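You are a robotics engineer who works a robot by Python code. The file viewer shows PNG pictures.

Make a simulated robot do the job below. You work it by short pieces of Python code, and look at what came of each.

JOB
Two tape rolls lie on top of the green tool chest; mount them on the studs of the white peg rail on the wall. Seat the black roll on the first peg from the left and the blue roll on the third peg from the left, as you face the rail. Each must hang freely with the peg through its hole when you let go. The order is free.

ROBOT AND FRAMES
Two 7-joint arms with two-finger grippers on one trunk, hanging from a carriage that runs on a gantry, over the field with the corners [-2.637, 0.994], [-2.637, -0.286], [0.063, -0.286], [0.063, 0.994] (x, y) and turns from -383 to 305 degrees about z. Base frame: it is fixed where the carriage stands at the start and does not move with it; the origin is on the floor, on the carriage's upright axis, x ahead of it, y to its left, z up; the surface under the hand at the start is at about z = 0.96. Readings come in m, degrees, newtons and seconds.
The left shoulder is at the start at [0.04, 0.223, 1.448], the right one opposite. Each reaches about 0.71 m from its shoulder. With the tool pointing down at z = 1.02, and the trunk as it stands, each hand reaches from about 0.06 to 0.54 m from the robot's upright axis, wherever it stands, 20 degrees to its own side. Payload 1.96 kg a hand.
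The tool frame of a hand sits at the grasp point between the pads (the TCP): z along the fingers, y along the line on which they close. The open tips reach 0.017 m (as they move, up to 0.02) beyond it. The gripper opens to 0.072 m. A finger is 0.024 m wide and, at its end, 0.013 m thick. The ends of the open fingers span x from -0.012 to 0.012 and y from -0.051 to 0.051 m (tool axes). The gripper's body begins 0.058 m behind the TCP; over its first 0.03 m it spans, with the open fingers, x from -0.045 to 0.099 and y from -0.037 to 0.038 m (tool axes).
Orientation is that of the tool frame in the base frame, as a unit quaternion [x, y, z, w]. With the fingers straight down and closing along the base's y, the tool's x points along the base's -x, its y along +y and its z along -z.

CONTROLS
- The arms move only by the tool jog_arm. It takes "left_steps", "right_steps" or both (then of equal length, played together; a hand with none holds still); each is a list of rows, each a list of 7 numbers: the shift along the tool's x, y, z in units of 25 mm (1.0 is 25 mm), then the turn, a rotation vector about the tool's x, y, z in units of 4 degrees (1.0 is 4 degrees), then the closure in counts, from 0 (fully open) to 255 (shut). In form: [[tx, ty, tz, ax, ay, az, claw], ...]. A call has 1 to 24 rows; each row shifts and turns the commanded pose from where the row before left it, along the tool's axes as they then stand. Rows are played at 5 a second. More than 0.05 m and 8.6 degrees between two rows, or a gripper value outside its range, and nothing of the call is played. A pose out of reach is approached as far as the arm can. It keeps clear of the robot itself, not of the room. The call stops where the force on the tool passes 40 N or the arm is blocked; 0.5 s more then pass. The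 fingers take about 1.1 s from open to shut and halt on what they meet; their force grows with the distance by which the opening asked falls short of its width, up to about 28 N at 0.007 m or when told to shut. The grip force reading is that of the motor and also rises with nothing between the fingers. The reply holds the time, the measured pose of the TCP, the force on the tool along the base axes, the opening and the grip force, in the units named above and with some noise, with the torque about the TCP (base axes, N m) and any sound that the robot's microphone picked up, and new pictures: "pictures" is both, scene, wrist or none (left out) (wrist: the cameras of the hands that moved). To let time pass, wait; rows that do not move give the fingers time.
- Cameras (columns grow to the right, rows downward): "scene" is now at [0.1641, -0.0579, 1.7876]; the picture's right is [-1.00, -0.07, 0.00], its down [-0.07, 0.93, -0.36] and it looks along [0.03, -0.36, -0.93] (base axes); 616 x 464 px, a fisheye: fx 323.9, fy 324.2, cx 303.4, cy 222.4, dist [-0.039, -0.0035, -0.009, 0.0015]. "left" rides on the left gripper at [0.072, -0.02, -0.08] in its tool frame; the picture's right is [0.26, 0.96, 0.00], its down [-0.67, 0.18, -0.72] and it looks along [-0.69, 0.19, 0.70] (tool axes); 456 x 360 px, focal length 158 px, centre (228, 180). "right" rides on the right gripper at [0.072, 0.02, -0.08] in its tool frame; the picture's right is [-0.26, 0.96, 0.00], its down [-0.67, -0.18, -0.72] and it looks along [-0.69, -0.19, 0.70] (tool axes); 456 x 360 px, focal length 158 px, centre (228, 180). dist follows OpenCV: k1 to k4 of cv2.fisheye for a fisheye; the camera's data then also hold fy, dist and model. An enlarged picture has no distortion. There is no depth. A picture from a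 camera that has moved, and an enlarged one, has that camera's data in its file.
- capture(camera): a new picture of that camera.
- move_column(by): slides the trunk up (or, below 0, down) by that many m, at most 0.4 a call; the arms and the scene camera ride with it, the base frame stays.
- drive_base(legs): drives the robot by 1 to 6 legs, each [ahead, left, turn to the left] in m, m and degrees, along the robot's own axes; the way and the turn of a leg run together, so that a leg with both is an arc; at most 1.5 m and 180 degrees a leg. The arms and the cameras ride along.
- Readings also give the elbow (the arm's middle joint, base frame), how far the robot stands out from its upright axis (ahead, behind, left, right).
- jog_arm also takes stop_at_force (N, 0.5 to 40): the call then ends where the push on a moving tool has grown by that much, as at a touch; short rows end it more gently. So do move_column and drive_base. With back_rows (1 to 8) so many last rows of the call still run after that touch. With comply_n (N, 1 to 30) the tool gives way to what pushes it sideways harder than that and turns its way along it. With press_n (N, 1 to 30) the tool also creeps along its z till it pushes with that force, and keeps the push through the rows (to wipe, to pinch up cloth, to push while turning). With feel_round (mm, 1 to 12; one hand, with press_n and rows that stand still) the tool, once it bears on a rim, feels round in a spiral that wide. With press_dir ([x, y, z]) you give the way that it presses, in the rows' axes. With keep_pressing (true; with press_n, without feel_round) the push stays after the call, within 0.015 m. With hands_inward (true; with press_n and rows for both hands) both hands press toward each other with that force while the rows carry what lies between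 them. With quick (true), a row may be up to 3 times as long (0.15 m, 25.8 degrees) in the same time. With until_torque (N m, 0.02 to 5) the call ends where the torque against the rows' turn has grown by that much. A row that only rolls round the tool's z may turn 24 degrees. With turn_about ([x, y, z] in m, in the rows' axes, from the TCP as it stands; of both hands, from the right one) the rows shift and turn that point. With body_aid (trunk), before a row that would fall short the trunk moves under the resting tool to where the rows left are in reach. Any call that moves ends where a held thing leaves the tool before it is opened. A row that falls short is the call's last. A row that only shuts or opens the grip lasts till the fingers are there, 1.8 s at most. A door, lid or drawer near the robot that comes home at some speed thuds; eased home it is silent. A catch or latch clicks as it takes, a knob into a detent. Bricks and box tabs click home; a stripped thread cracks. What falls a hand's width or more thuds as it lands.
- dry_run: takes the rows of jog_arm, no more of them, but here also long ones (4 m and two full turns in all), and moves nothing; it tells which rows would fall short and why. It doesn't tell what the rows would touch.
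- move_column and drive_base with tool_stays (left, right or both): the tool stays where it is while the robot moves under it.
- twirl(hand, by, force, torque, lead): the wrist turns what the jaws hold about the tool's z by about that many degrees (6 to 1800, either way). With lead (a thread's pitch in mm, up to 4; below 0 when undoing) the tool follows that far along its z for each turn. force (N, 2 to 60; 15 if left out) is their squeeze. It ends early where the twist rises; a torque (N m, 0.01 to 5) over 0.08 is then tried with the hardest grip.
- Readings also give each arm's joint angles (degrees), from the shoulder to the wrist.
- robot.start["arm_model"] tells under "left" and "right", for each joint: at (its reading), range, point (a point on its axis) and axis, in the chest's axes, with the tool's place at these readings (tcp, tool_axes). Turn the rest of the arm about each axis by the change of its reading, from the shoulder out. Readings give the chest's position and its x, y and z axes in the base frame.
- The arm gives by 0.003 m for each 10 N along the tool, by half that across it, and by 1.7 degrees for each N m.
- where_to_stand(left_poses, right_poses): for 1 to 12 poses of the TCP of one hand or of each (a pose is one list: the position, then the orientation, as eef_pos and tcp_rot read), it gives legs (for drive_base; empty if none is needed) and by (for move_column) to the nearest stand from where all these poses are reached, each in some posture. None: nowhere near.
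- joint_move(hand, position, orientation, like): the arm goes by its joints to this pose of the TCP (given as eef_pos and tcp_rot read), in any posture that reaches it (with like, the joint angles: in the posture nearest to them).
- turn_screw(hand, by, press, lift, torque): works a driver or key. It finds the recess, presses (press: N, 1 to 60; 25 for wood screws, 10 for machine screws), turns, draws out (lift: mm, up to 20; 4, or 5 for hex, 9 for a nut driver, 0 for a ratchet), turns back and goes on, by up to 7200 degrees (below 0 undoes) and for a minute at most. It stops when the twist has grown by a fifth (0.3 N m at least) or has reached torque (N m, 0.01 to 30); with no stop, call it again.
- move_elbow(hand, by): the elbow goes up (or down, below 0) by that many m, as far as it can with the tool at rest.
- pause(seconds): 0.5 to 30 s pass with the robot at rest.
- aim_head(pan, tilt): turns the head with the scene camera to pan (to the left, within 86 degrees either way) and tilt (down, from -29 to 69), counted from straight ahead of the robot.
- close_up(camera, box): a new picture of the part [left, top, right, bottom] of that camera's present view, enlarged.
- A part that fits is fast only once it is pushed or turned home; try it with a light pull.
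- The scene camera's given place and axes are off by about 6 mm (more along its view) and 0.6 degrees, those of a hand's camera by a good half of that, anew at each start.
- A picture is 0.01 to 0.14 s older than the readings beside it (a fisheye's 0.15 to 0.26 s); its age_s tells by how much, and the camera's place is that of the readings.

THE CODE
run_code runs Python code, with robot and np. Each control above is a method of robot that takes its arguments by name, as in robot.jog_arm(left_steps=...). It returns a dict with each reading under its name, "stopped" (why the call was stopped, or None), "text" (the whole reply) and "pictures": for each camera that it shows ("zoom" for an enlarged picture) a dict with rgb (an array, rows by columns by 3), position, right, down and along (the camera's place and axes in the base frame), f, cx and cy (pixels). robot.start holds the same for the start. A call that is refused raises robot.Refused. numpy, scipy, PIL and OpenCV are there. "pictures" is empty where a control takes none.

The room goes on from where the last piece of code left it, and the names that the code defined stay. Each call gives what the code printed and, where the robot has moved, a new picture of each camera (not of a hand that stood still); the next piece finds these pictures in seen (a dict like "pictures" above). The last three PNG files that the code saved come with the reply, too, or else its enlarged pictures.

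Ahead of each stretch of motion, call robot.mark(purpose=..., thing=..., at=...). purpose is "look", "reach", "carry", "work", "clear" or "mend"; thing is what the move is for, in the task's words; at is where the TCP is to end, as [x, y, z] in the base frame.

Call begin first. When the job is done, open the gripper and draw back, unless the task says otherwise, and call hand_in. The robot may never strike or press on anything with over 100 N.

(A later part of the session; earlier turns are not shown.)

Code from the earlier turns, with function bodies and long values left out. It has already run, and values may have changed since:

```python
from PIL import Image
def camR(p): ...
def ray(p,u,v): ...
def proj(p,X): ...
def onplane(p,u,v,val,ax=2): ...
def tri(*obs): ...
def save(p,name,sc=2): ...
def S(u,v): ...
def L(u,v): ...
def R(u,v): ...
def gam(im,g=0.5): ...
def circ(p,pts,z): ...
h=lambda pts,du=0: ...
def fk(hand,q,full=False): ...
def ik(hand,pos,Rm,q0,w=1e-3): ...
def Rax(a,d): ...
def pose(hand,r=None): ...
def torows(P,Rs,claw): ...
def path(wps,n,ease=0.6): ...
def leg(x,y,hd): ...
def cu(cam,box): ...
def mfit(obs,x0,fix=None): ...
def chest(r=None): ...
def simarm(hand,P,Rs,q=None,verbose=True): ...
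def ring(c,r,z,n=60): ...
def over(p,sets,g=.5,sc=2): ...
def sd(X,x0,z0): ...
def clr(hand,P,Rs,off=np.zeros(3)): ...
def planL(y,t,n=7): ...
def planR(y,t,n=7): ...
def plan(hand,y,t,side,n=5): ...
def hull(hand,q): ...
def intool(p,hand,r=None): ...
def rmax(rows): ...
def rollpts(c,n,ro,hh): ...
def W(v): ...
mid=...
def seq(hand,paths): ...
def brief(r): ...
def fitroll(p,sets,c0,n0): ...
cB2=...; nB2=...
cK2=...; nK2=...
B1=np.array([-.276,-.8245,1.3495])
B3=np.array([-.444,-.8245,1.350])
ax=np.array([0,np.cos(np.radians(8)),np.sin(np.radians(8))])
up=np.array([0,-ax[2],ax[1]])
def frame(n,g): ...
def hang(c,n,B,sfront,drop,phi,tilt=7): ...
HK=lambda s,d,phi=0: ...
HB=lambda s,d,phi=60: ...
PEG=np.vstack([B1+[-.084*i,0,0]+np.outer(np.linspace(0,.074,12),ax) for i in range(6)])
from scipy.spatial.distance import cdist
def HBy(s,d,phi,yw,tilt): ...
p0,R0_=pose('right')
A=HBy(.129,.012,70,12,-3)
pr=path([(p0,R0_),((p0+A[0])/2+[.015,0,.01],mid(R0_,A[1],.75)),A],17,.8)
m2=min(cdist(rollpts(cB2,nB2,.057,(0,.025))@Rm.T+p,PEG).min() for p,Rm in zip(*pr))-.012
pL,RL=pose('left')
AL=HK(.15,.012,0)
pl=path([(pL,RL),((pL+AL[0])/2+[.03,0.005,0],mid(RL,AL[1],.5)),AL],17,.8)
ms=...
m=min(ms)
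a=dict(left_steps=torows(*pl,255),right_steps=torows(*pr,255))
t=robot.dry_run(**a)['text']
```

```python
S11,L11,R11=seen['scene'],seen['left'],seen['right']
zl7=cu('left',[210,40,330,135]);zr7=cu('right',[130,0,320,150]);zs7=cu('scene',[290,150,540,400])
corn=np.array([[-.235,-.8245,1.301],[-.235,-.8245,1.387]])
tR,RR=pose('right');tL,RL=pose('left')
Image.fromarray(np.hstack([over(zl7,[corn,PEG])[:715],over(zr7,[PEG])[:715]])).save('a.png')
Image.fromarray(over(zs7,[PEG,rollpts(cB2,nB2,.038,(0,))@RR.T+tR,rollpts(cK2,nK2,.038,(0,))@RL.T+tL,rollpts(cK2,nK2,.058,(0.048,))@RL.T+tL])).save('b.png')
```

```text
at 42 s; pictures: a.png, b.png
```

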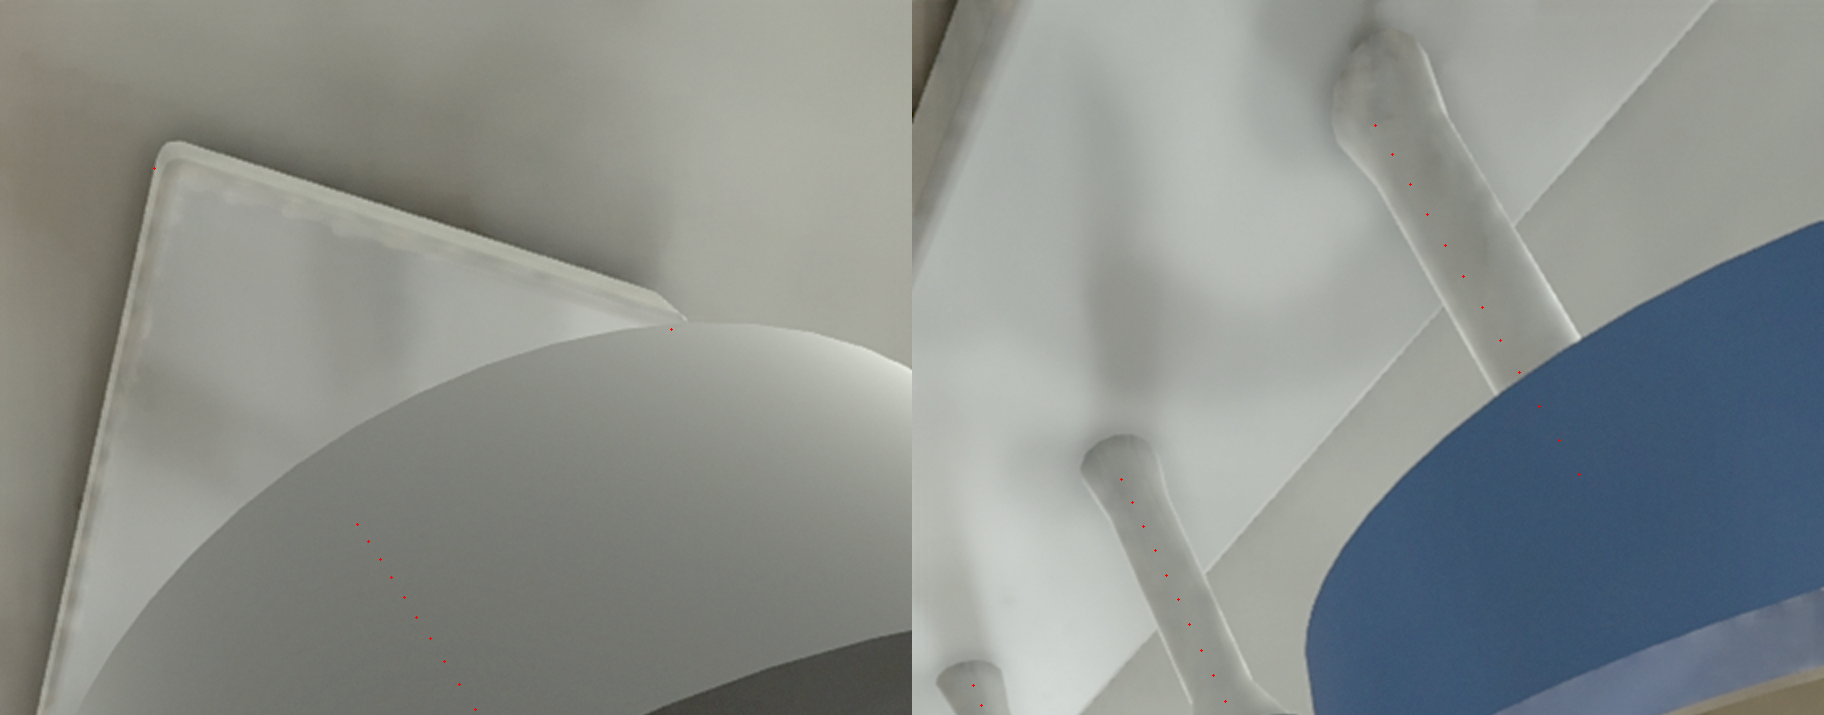

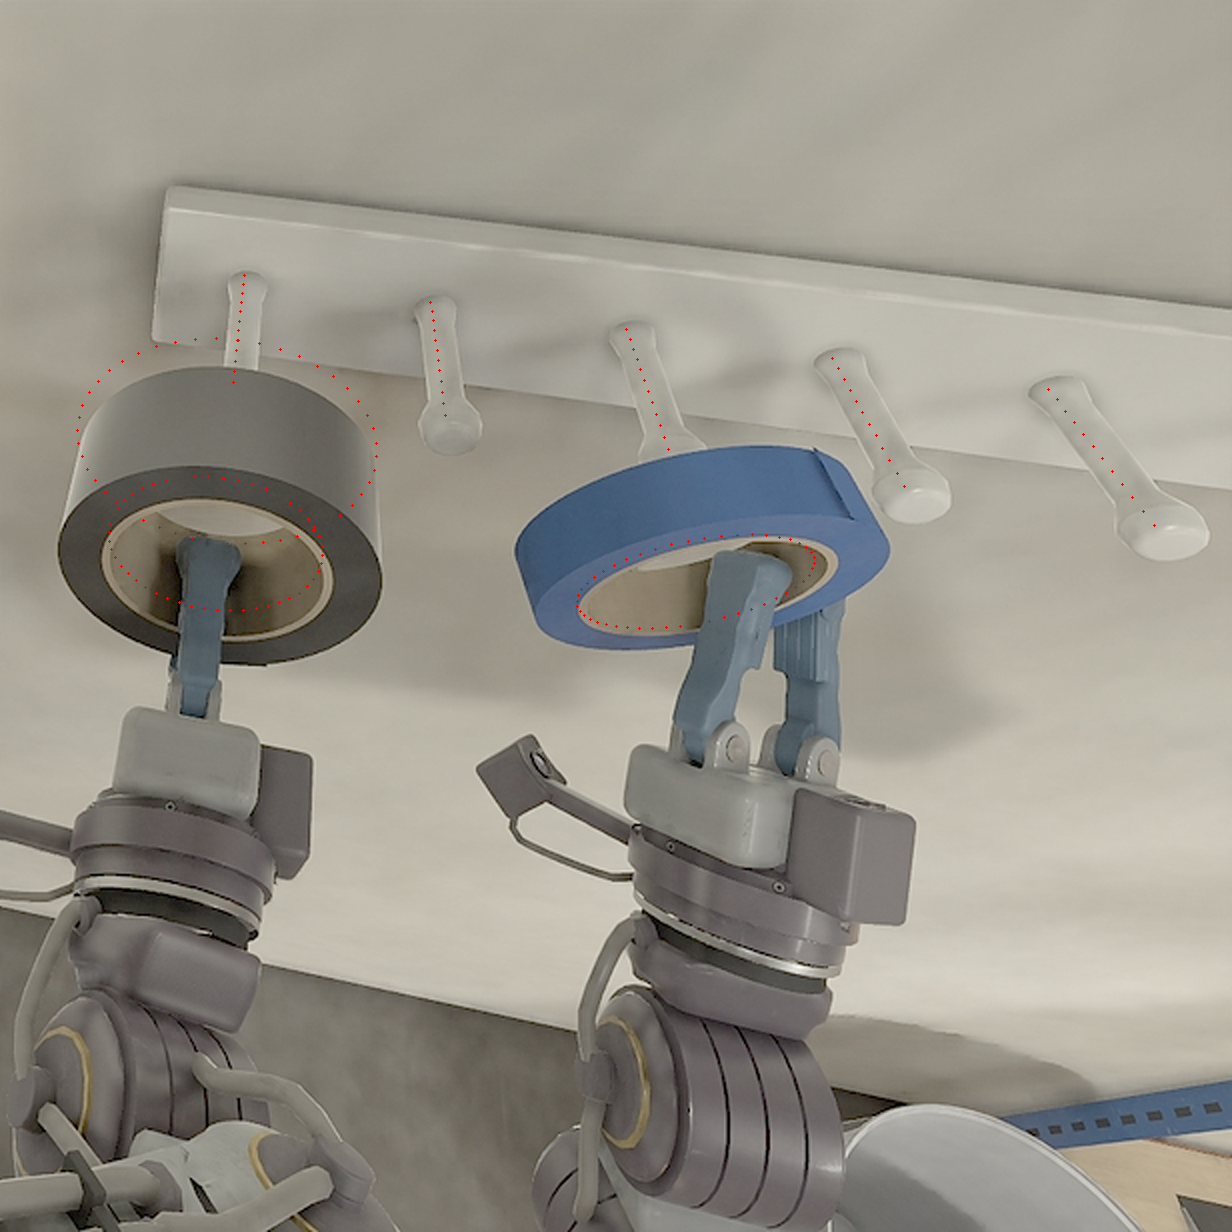

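```python
B1=B1+[0,-.001,.002];B3=B3+[0,-.001,0.001]
pl=path([pose('left'),HK(.11,.011),HK(.066,.012),HK(.057,.02)],12,.8)
pr=path([pose('right'),HBy(.09,.012,70,6,2),HB(.052,.013,70),HB(.044,.02,70)],12,.8)
a=dict(left_steps=torows(*pl,255)+[[0]*6+[255]]*2,right_steps=torows(*pr,255)+[[0]*6+[255]]*2)
t=robot.dry_run(**a)['text'];print(t)
if t.startswith('every'):
    robot.mark(purpose='carry',thing='black roll and blue roll',at=pl[0][-1].tolist())
    last=robot.jog_arm(**a);brief(last)
    zs8=cu('scene',[310,150,540,380]);save(gam(zs8['rgb'],.55),'a.png',2)
```

```text
every row is in reach
clock: 45.3
left_eef_pos: [-0.2762, -0.7806, 1.2851]
left_tcp_rot: [0.697, -0.012, 0.001, 0.717]
left_ft_force: [-0.6, 0.2, -1.5]
left_mean force: [-0.08, 0.05, -2.5]
left_ft_torque: [0.02, -0.01, 0.02]
left_gripper_width: 0.0198
left_gripper_force: 27.8
left_joint angles: [118.9, -16.7, 53.0, 79.8, 35.7, 56.4, -101.5]
left_elbow: [-0.1193, -0.4506, 1.4279]
right_eef_pos: [-0.4879, -0.7805, 1.316]
right_tcp_rot: [0.503, 0.214, -0.514, 0.661]
right_ft_force: [0.6, 0.4, -1.0]
right_mean force: [-0.41, 0.37, -0.99]
right_ft_torque: [-0.03, 0.01, 0.01]
right_gripper_width: 0.0176
right_gripper_force: 27.7
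right_joint angles: [30.9, 36.0, 134.2, 116.8, -78.8, 26.9, -161.1]
right_elbow: [-0.6113, -0.5068, 1.1484]
robot x, y, heading: [-0.3185, -0.2376, -73.2]
chest position: [-0.3186, -0.2373, 1.3294]
stops so far: 1
at 45 s; pictures: scene, right, left, a.png
```

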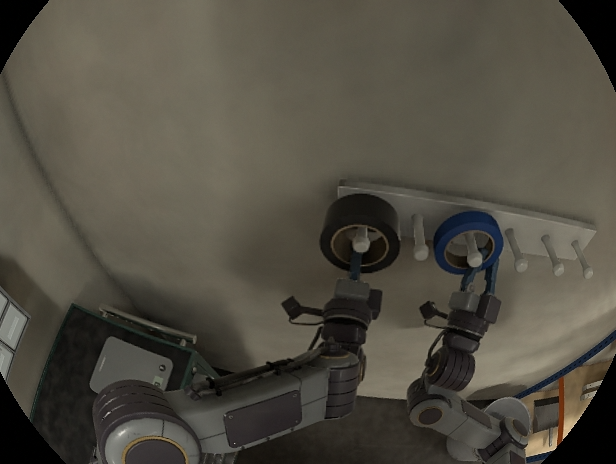

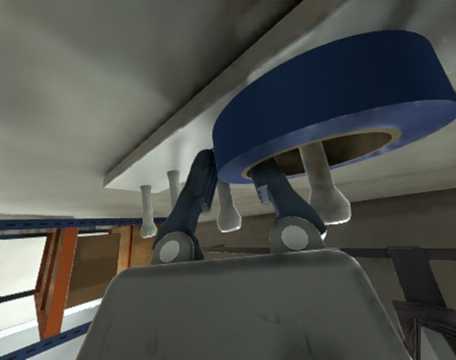

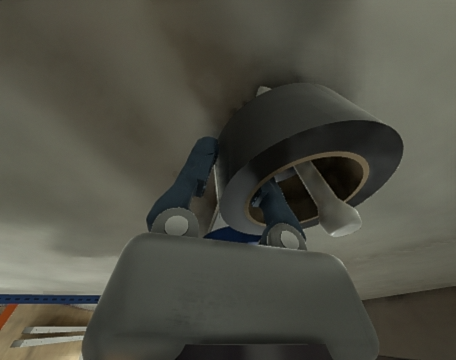

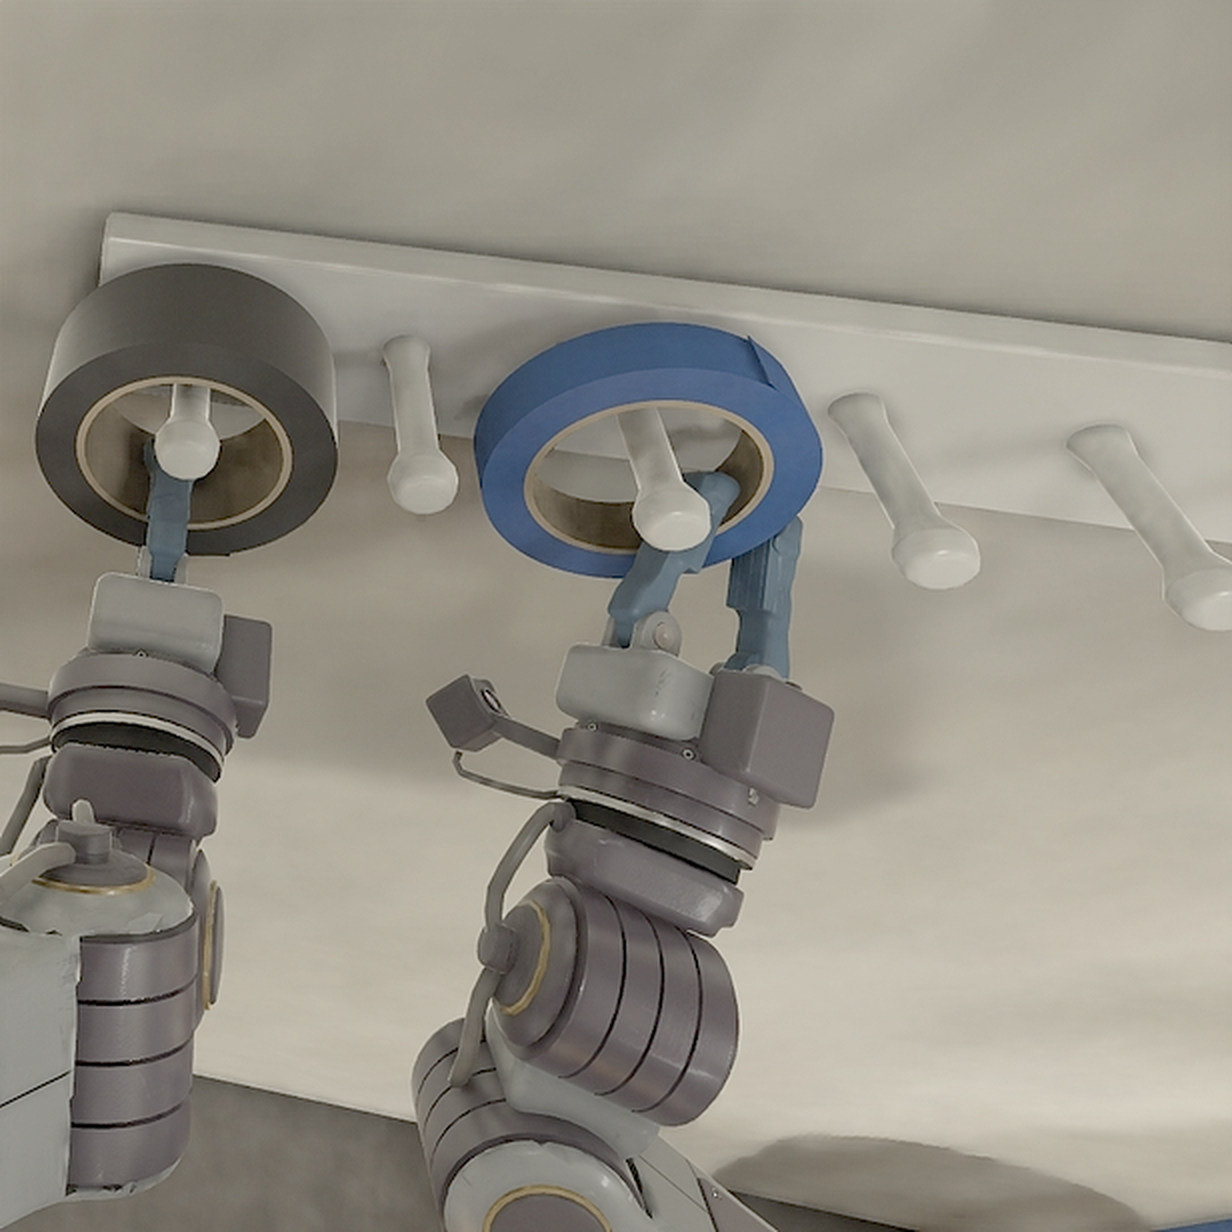

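```python
zl8=cu('left',[270,135,400,243]);zr8=cu('right',[265,115,415,235])
tR,RR=pose('right');tL,RL=pose('left')
P1=B1+np.outer(np.linspace(0,.08,9),ax);P3=B3+np.outer(np.linspace(0,.08,9),ax)
Image.fromarray(np.hstack([over(zl8,[P1,rollpts(cK2,nK2,.038,(0,))@RL.T+tL])[:715],over(zr8,[P3,rollpts(cB2,nB2,.038,(0,))@RR.T+tR])[:715]])).save('a.png')
print(zl8['rgb'].shape)
for B,c in((B1,tL+RL@cK2),(B3,tR+RR@cB2)): print((c-B)[0],(c-B)@ax,(c-B)@up)
```

```text
(360, 456, 3)
-0.0004481100681916761 0.056287516954994725 -0.019923003688346104
-0.0005845872486734405 0.04435654415133061 -0.0180910127092111
at 45 s; pictures: a.png
```

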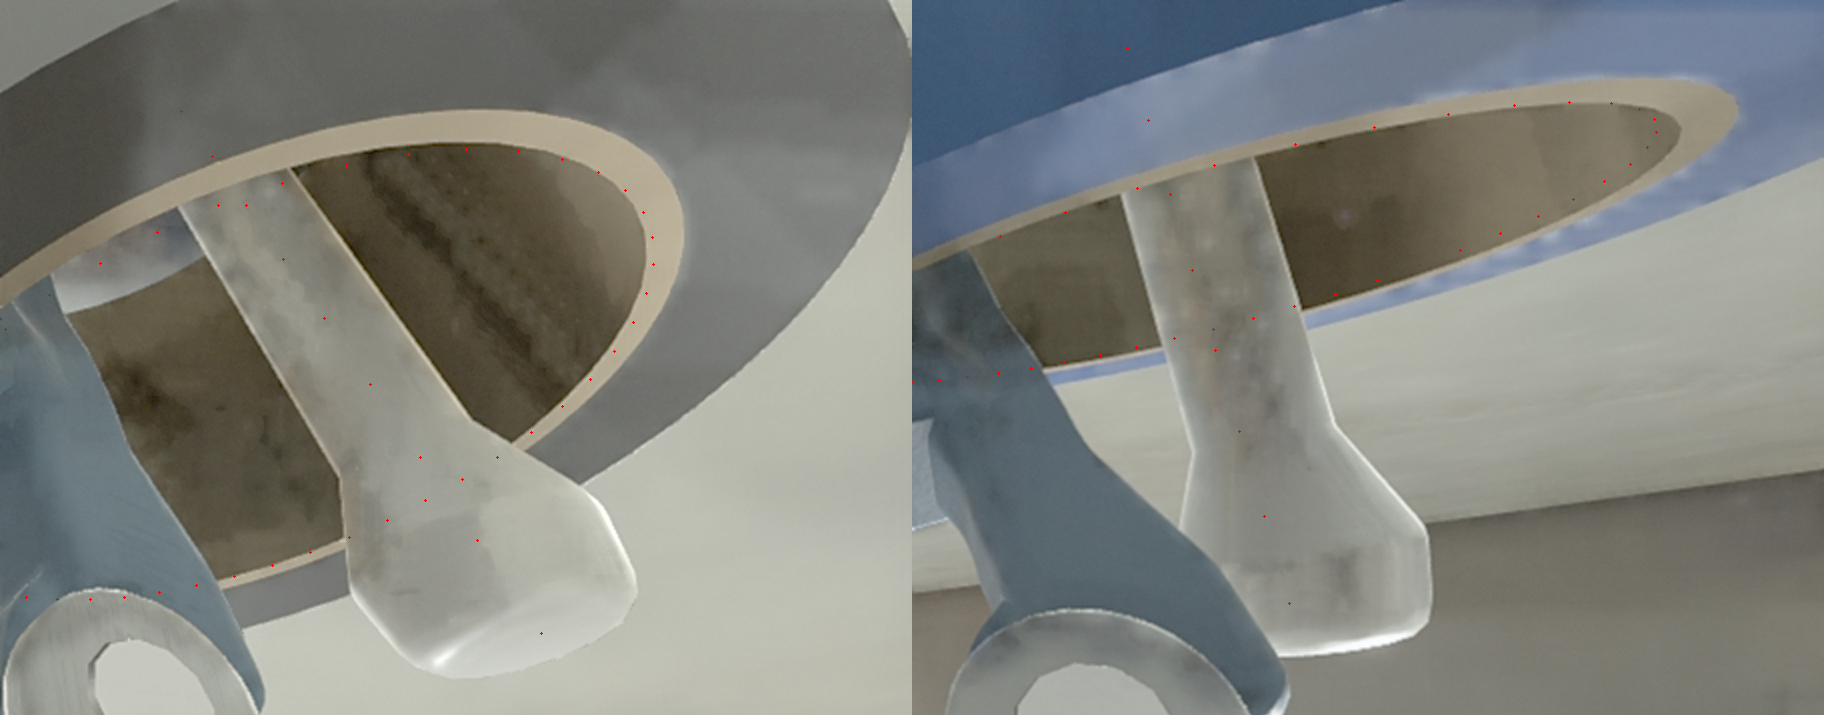

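```python
pl=path([(tL,RL),(tL-up*.011-ax*.001,RL)],6,.6);pr=path([(tR,RR),(tR-up*.0115-ax*.001,RR)],6,.6)
robot.mark(purpose='carry',thing='black roll and blue roll',at=pl[0][-1].tolist())
last=robot.jog_arm(left_steps=torows(*pl,255)+[[0]*6+[255]]*3,right_steps=torows(*pr,255)+[[0]*6+[255]]*3,stop_at_force=4);brief(last)
tR,RR=pose('right');tL,RL=pose('left')
for B,c in((B1,tL+RL@cK2),(B3,tR+RR@cB2)): print((c-B)[0],(c-B)@ax,(c-B)@up)
```

```text
clock: 47.7
left_eef_pos: [-0.2767, -0.7807, 1.2754]
left_tcp_rot: [0.695, -0.01, 0.0, 0.719]
left_ft_force: [1.2, 0.0, 1.2]
left_mean force: [0.02, -0.31, 1.38]
left_ft_torque: [0.01, 0.02, 0.0]
left_gripper_width: 0.0198
left_gripper_force: 27.3
left_joint angles: [115.9, -15.5, 53.8, 79.9, 33.1, 59.2, -105.7]
left_elbow: [-0.1142, -0.4564, 1.4221]
right_eef_pos: [-0.4893, -0.7804, 1.3039]
right_tcp_rot: [0.502, 0.213, -0.513, 0.663]
right_ft_force: [-0.8, 0.5, -0.8]
right_mean force: [0.2, 0.29, -0.94]
right_ft_torque: [0.01, 0.04, 0.02]
right_gripper_width: 0.0176
right_gripper_force: 27.8
right_joint angles: [29.6, 36.3, 133.3, 115.7, -79.1, 25.2, -159.1]
right_elbow: [-0.6155, -0.4997, 1.1439]
robot x, y, heading: [-0.3185, -0.2376, -73.2]
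chest position: [-0.3186, -0.2375, 1.3298]
stops so far: 1
stopped in row 9 (left hand): the force on the tool changed by as much as was asked; the commanded pose now lies on the row's line, as far along as the tool got
-0.0007315147357930818 0.055131583478541545 -0.0296336096960997
-0.0020391628888553615 0.04299451905101449 -0.030030414945028425
at 48 s; pictures: scene, right, left
```

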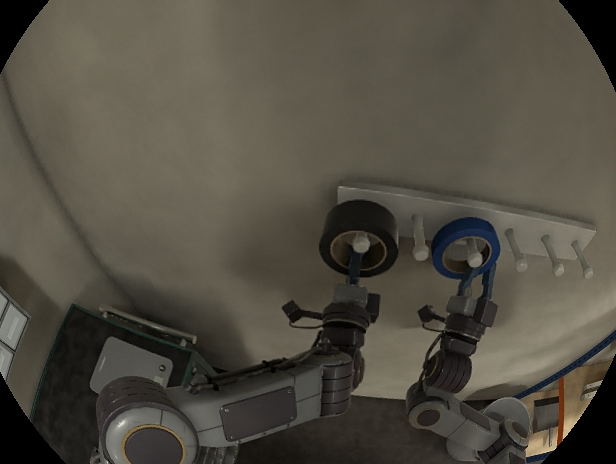

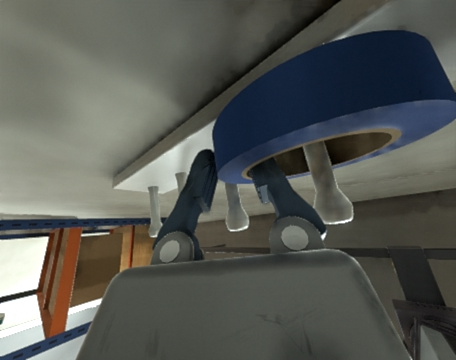

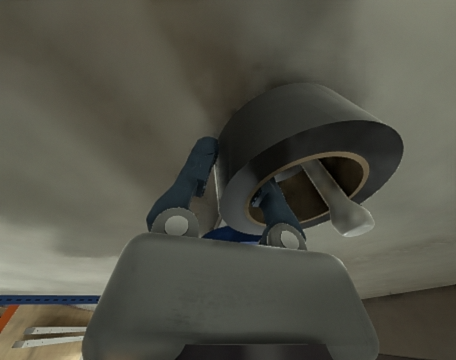

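```python
pr=path([(tR,RR),(tR-up*.004+[.002,0,0],RR)],6,0)
robot.mark(purpose='carry',thing='blue roll',at=pr[0][-1].tolist())
last=robot.jog_arm(right_steps=torows(*pr,255)+[[0]*6+[255]]*2,stop_at_force=1.5);brief(last)
tR,RR=pose('right');tL,RL=pose('left')
for B,c in((B1,tL+RL@cK2),(B3,tR+RR@cB2)): print((c-B)[0],(c-B)@ax,(c-B)@up)
```

```text
clock: 49.4
left_eef_pos: [-0.2766, -0.7806, 1.2754]
left_tcp_rot: [0.695, -0.009, 0.0, 0.719]
left_ft_force: [0.1, 0.2, 1.0]
left_mean force: [-0.17, -0.34, -0.27]
left_ft_torque: [0.0, -0.01, 0.0]
left_gripper_width: 0.0198
left_gripper_force: 28.2
left_joint angles: [115.9, -15.5, 53.9, 79.9, 33.1, 59.2, -105.7]
left_elbow: [-0.1142, -0.4564, 1.4221]
right_eef_pos: [-0.4868, -0.7796, 1.3004]
right_tcp_rot: [0.502, 0.213, -0.513, 0.663]
right_ft_force: [-0.3, 0.6, -1.0]
right_mean force: [0.12, 0.34, -1.23]
right_ft_torque: [-0.01, 0.07, 0.03]
right_gripper_width: 0.0176
right_gripper_force: 27.6
right_joint angles: [29.3, 35.9, 132.9, 115.3, -79.4, 24.6, -159.0]
right_elbow: [-0.6156, -0.4991, 1.1435]
robot x, y, heading: [-0.3185, -0.2376, -73.2]
chest position: [-0.3186, -0.2375, 1.3298]
stops so far: 1
-0.0005726000521933949 0.055230607865401245 -0.029647523678704046
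0.00046083711114464077 0.043299627652647533 -0.033607691666392034
at 49 s; pictures: scene, right
```

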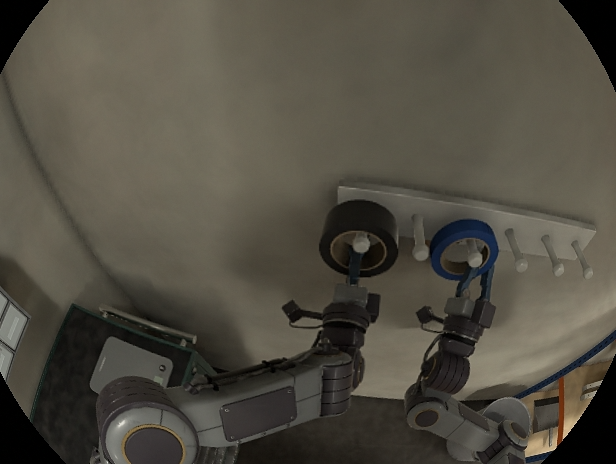

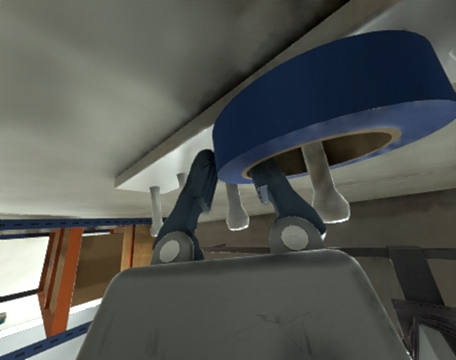

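```python
def shaft(p,e1,e2,r):
    o=p['position'];n1=np.cross(ray(p,*e1[0])[1],ray(p,*e1[1])[1]);n2=np.cross(ray(p,*e2[0])[1],ray(p,*e2[1])[1])
    d1=ray(p,*e1[1])[1];d2=ray(p,*e2[1])[1]
    a1=d1-ax*(d1@ax);a2=d2-ax*(d2@ax);a1/=np.linalg.norm(a1);a2/=np.linalg.norm(a2)
    m=(a1+a2)/np.linalg.norm(a1+a2);return o+m*r/np.sin(np.arccos(a1@a2)/2)
for r_ in(.007,.0072,.0075):
    X=shaft(zl8,h([(180,208),(341,480)]),h([(292,168),(470,418)]),r_)-B1;Y=shaft(zr8,h([(1123,195),(1193,455)],912),h([(1254,158),(1333,425)],912),r_)-B3
    print(r_,X[0].round(4),(X@up).round(4),Y[0].round(4),(Y@up).round(4))
zs9=cu('scene',[420,200,515,295])
Image.fromarray(over(zs9,[P3,rollpts(cB2,nB2,.038,(0,))@RR.T+tR])).save('a.png')
```

```text
0.007 0.0001 -0.0017 0.0024 -0.0036
0.0072 -0.002 0.0013 0.0019 -0.0001
0.0075 -0.0051 0.0056 0.0012 0.0052
at 49 s; pictures: a.png
```

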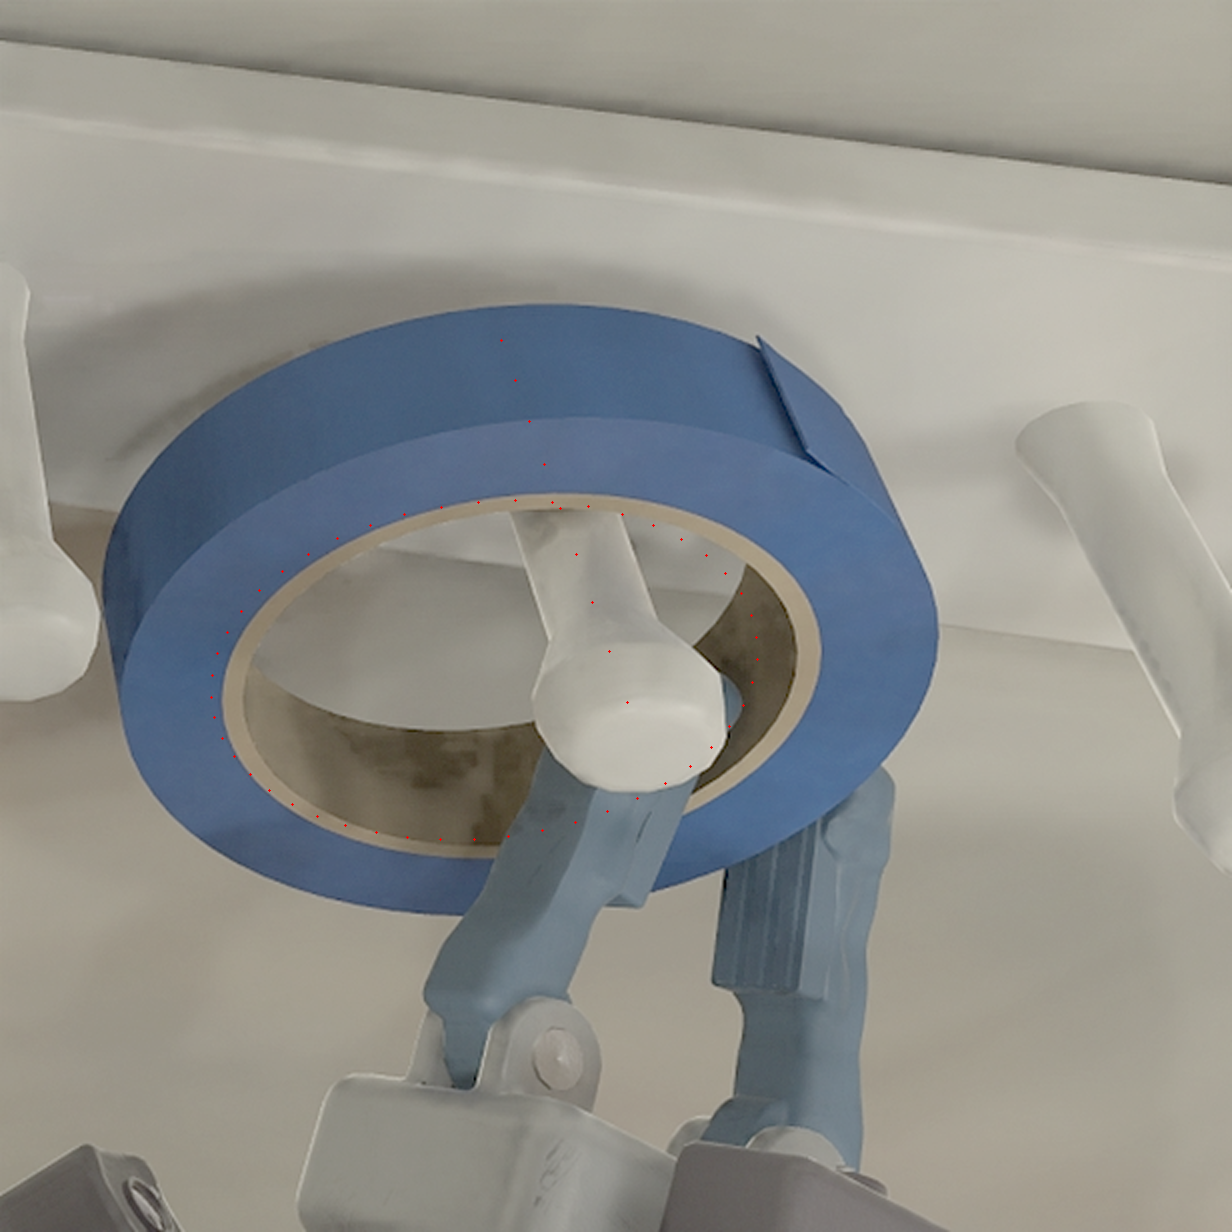

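```python
d=(RR.T@(-up*.0012)/.025).tolist()
robot.mark(purpose='clear',thing='black roll and blue roll',at=tL.tolist())
last=robot.jog_arm(left_steps=[[0]*6+[200],[0]*6+[165],[0]*6+[125],[0]*6+[85]],right_steps=[d+[0]*3+[200],[0]*6+[170],[0]*6+[130],[0]*6+[85]]);brief(last)
tR,RR=pose('right');tL,RL=pose('left')
pl=path([(tL,RL),(tL+ax*.06,RL),(tL+[.025,.125,-.02],Rax('x',12)@RL)],11,.8)
pr=path([(tR,RR),(tR-RR[:,2]*.02+ax*.017,RR),(tR+[-.005,.095,-.07],Rax('x',28)@RR)],11,.8)
a=dict(left_steps=torows(*pl,[85]*6+[65,45,25,10,0]),right_steps=torows(*pr,[85]*6+[65,45,25,10,0]))
print(robot.dry_run(**a)['text'],rmax(a['right_steps']),pr[1][-1][:,2],pl[1][-1][:,2])
zs8=cu('scene',[310,150,540,380]);save(gam(zs8['rgb'],.55),'a.png',2)
```

```text
clock: 51.5
left_eef_pos: [-0.2766, -0.7807, 1.2754]
left_tcp_rot: [0.695, -0.01, 0.0, 0.719]
left_ft_force: [-0.1, 1.0, -0.1]
left_mean force: [0.16, 0.0, -0.09]
left_ft_torque: [0.01, 0.01, -0.01]
left_gripper_width: 0.0478
left_gripper_force: 0.1
left_joint angles: [115.9, -15.4, 53.8, 79.9, 33.1, 59.2, -105.7]
left_elbow: [-0.1142, -0.4564, 1.4221]
right_eef_pos: [-0.4863, -0.7803, 1.299]
right_tcp_rot: [0.502, 0.213, -0.513, 0.663]
right_ft_force: [-0.4, -0.1, 0.7]
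right_mean force: [0.12, -0.08, -0.02]
right_ft_torque: [0.0, -0.02, -0.04]
right_gripper_width: 0.0475
right_gripper_force: 0.0
right_joint angles: [29.2, 36.1, 132.9, 115.2, -79.4, 24.5, -158.6]
right_elbow: [-0.6142, -0.4985, 1.1444]
robot x, y, heading: [-0.3185, -0.2376, -73.2]
chest position: [-0.3186, -0.2375, 1.3298]
stops so far: 1
right hand would fall short: row 4, 5, 6, 7, 8, 10 (row 4: joint 5, 7 at its end (1 is at the shoulder); short by 0.005 m and 1.0 degrees; the last pose is in reach with the trunk moved by 0.05 m; with body_aid the robot looks for a place from which the rows are in reach) (np.float64(0.0151), np.float64(4.33)) [-0.2326 -0.9709 -0.0572] [-0.0144 -0.9845 -0.1747]
at 52 s; pictures: scene, right, left, a.png
```

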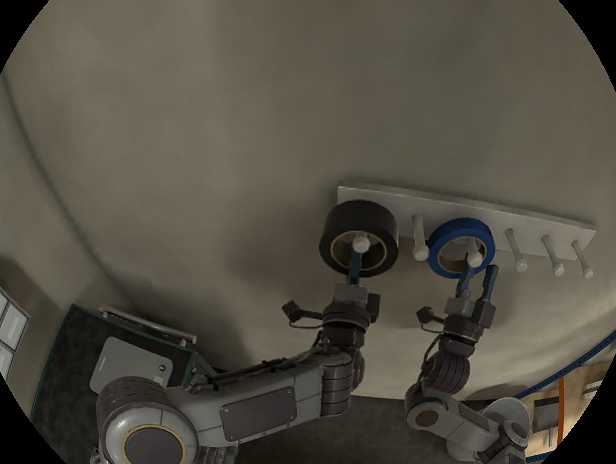

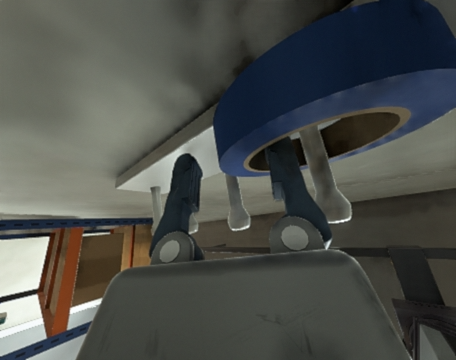

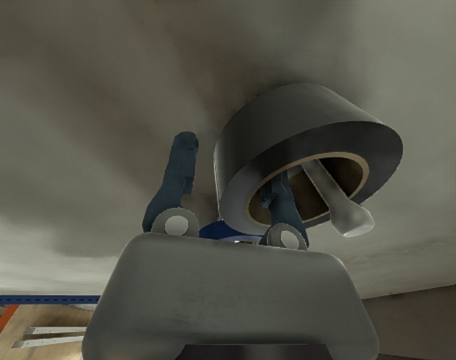

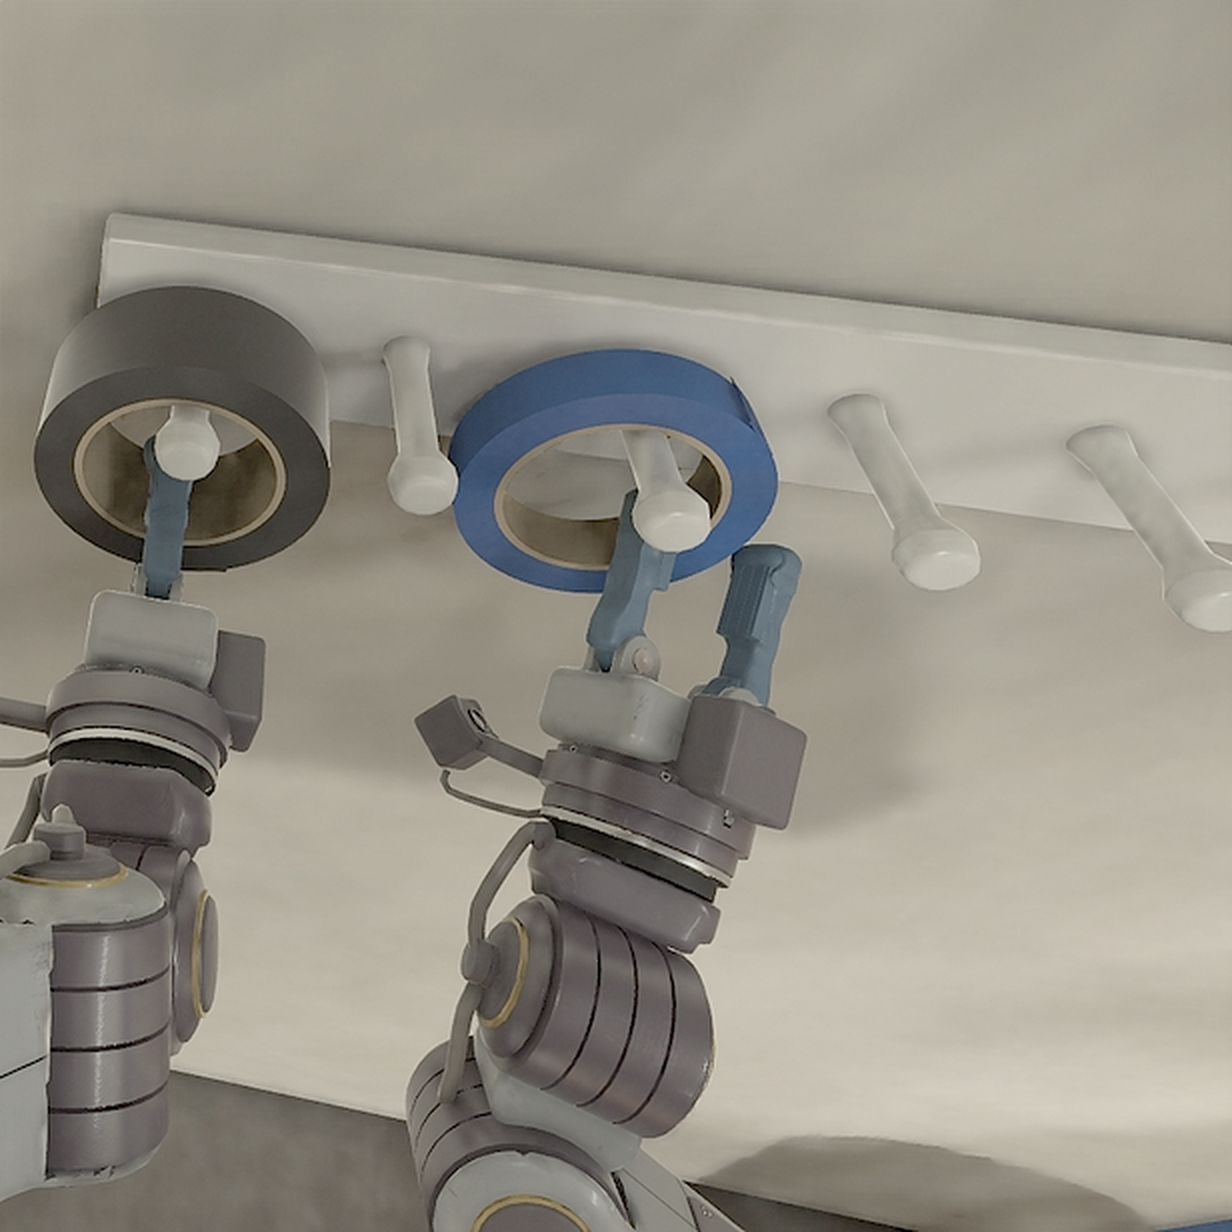

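```python
zs9=cu('scene',[415,195,515,295]);zr9=cu('right',[140,0,456,250])
save(gam(zs9['rgb'],.55),'a.png',1);save(gam(zr9['rgb'],.5),'b.png',2)
for yw,rl,e in((12,0,[-.005,.09,-.08]),(15,15,[0,.09,-.08]),(20,20,[.02,.095,-.09])):
    Re=Rax('z',yw)@Rax('x',20)@RR@Rax('z',rl)
    pr=path([(tR,RR),(tR-RR[:,2]*.02+ax*.017,Rax('z',yw*.5)@RR@Rax('z',rl*.25)),(tR+e,Re)],11,.8)
    print(seq('right',[pr]),robot.dry_run(right_steps=torows(*pr,85))['text'])
```

```text
[(array([   5.,   47.,  131.,  143.,  -83.,   31., -166.]), array([ 0.07, -0.4 , -0.19]))] every row is in reach
[(array([   7.,   52.,  127.,  143.,  -83.,   32., -146.]), array([ 0.08, -0.41, -0.18]))] every row is in reach
[(array([   7.,   53.,  124.,  142.,  -78.,   29., -135.]), array([ 0.08, -0.42, -0.17]))] every row is in reach
at 52 s; pictures: scene, a.png, b.png
```

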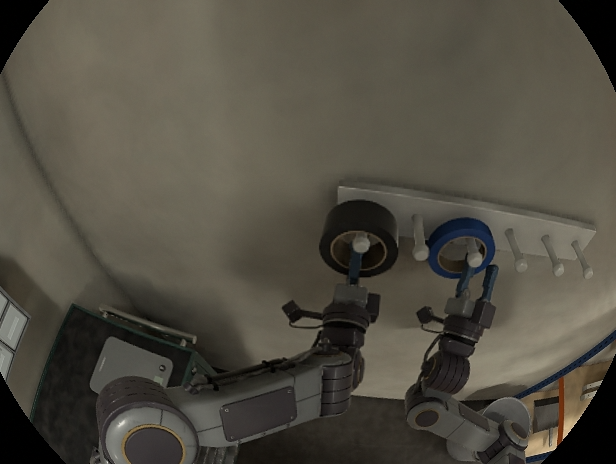

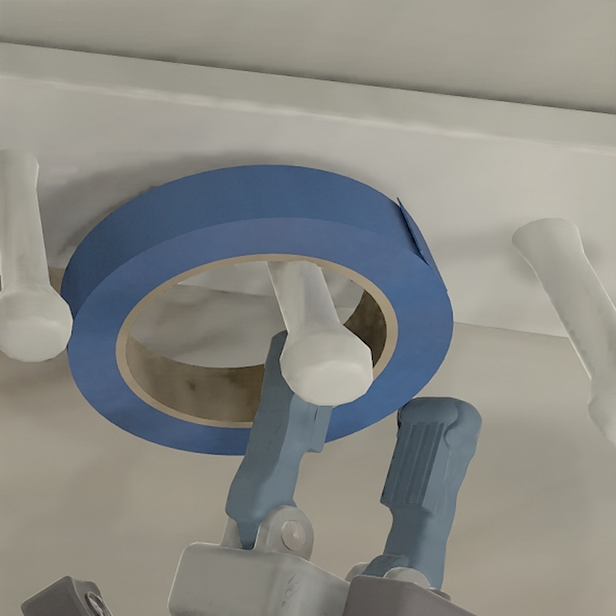

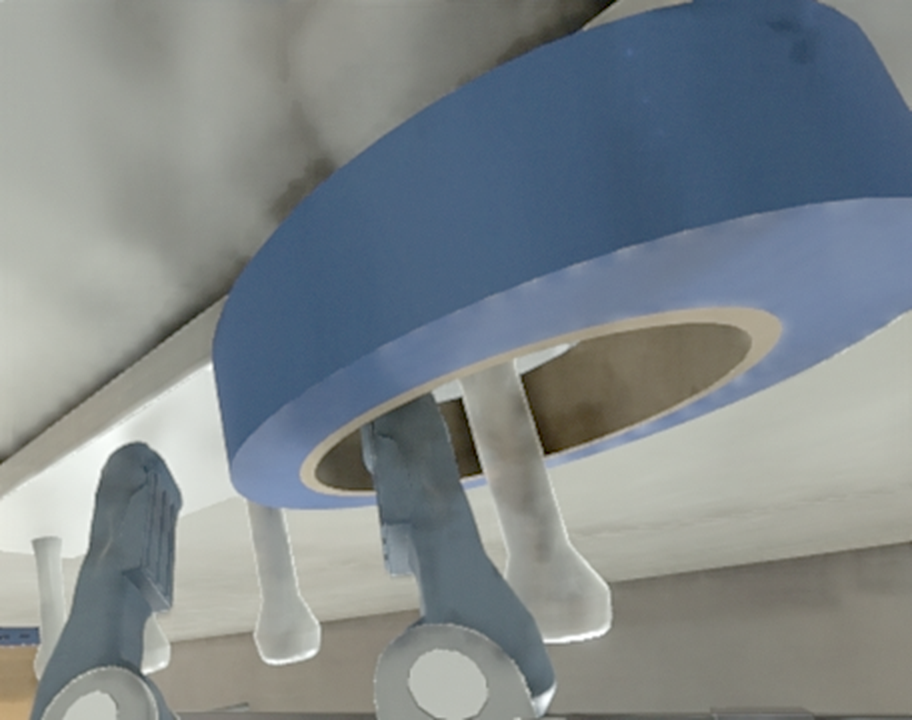

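```python
yw,rl,e=20,20,[.015,.095,-.09]
pr=path([(tR,RR),(tR-RR[:,2]*.02+ax*.017,Rax('z',yw*.45)@RR@Rax('z',rl*.25)),(tR+e,Rax('z',yw)@Rax('x',20)@RR@Rax('z',rl))],12,.8)
pl=path([(tL,RL),(tL+ax*.06,RL),(tL+[.04,.13,-.025],Rax('x',14)@RL)],12,.8)
cl=[85]*7+[65,45,25,10,0]
a=dict(left_steps=torows(*pl,cl),right_steps=torows(*pr,cl))
t=robot.dry_run(**a)['text'];print(t)
if t.startswith('every'):
    robot.mark(purpose='clear',thing='black roll and blue roll',at=pl[0][-1].tolist())
    last=robot.jog_arm(**a);brief(last)
    zs8=cu('scene',[305,150,535,380]);save(gam(zs8['rgb'],.55),'a.png',2)
```

```text
every row is in reach
clock: 54.6
left_eef_pos: [-0.2365, -0.6506, 1.2486]
left_tcp_rot: [0.777, -0.009, -0.001, 0.63]
left_ft_force: [0.4, 0.4, -0.8]
left_ft_torque: [0.02, 0.01, -0.02]
left_gripper_width: 0.0719
left_gripper_force: 0.1
left_joint angles: [64.4, 6.6, 119.6, 116.8, 81.9, 89.6, -133.1]
left_elbow: [-0.0182, -0.4432, 1.2267]
right_eef_pos: [-0.4705, -0.6856, 1.2089]
right_tcp_rot: [0.609, 0.301, -0.248, 0.691]
right_ft_force: [0.0, 0.5, -0.2]
right_ft_torque: [-0.01, 0.01, -0.02]
right_gripper_width: 0.0716
right_gripper_force: 0.1
right_joint angles: [2.5, 53.5, 129.4, 142.9, -75.3, 29.3, -134.5]
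right_elbow: [-0.7003, -0.4185, 1.1562]
robot x, y, heading: [-0.3185, -0.2376, -73.2]
chest position: [-0.3186, -0.2375, 1.3296]
stops so far: 1
at 55 s; pictures: scene, right, left, a.png
```

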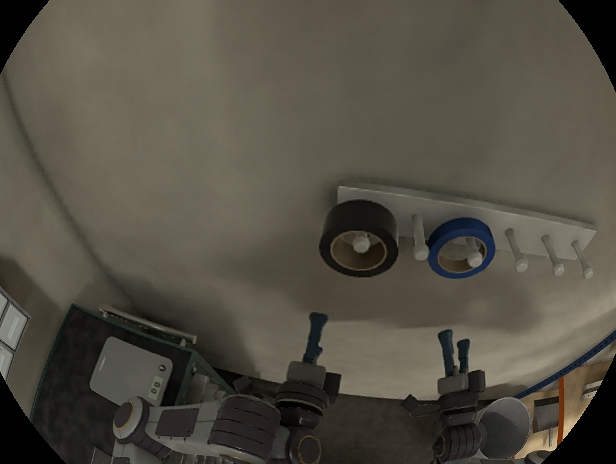

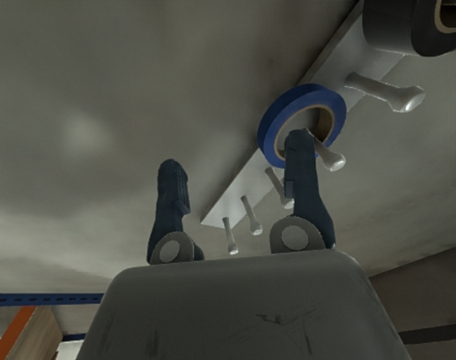

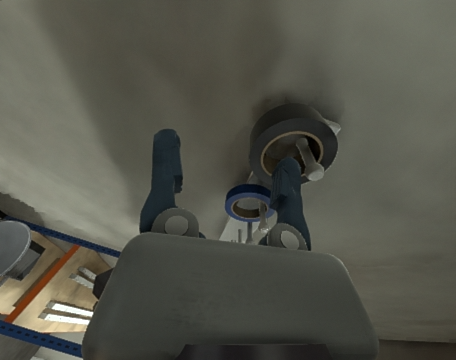

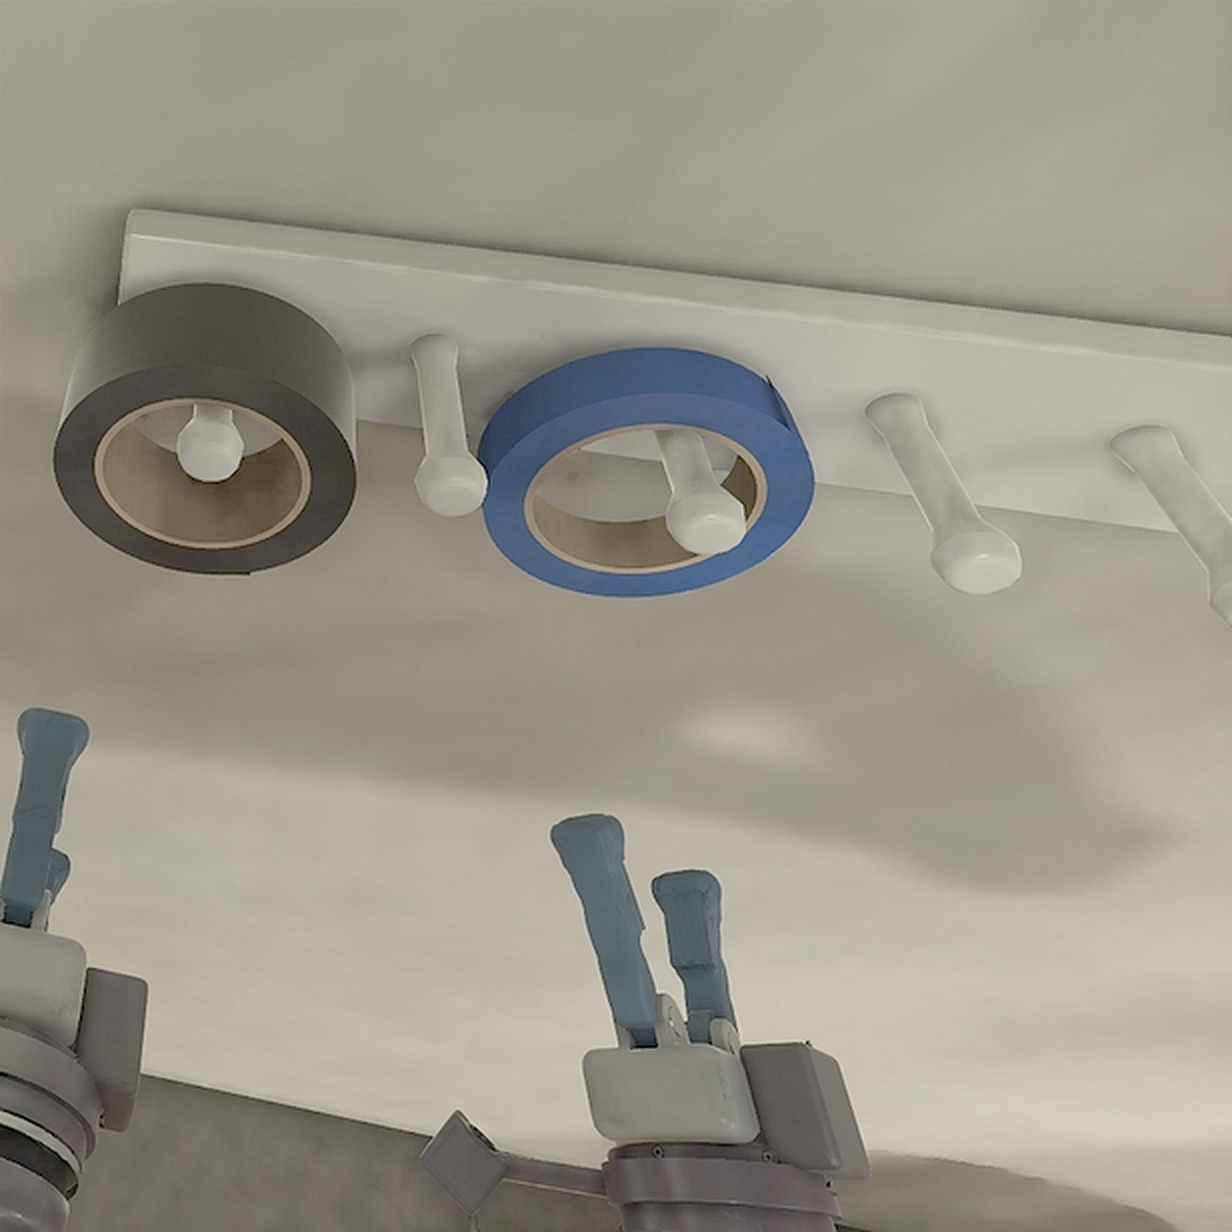

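```python
z_a=cu('right',[245,40,440,194]);z_b=cu('left',[215,90,385,224]);z_c=cu('scene',[0,290,230,464])
save(np.hstack([gam(z_a['rgb'],.55)[:355],gam(z_b['rgb'],.55)[:355]]),'a.png',2);save(gam(z_c['rgb'],.6),'b.png',1)
```

```text
at 55 s; pictures: a.png, b.png
```

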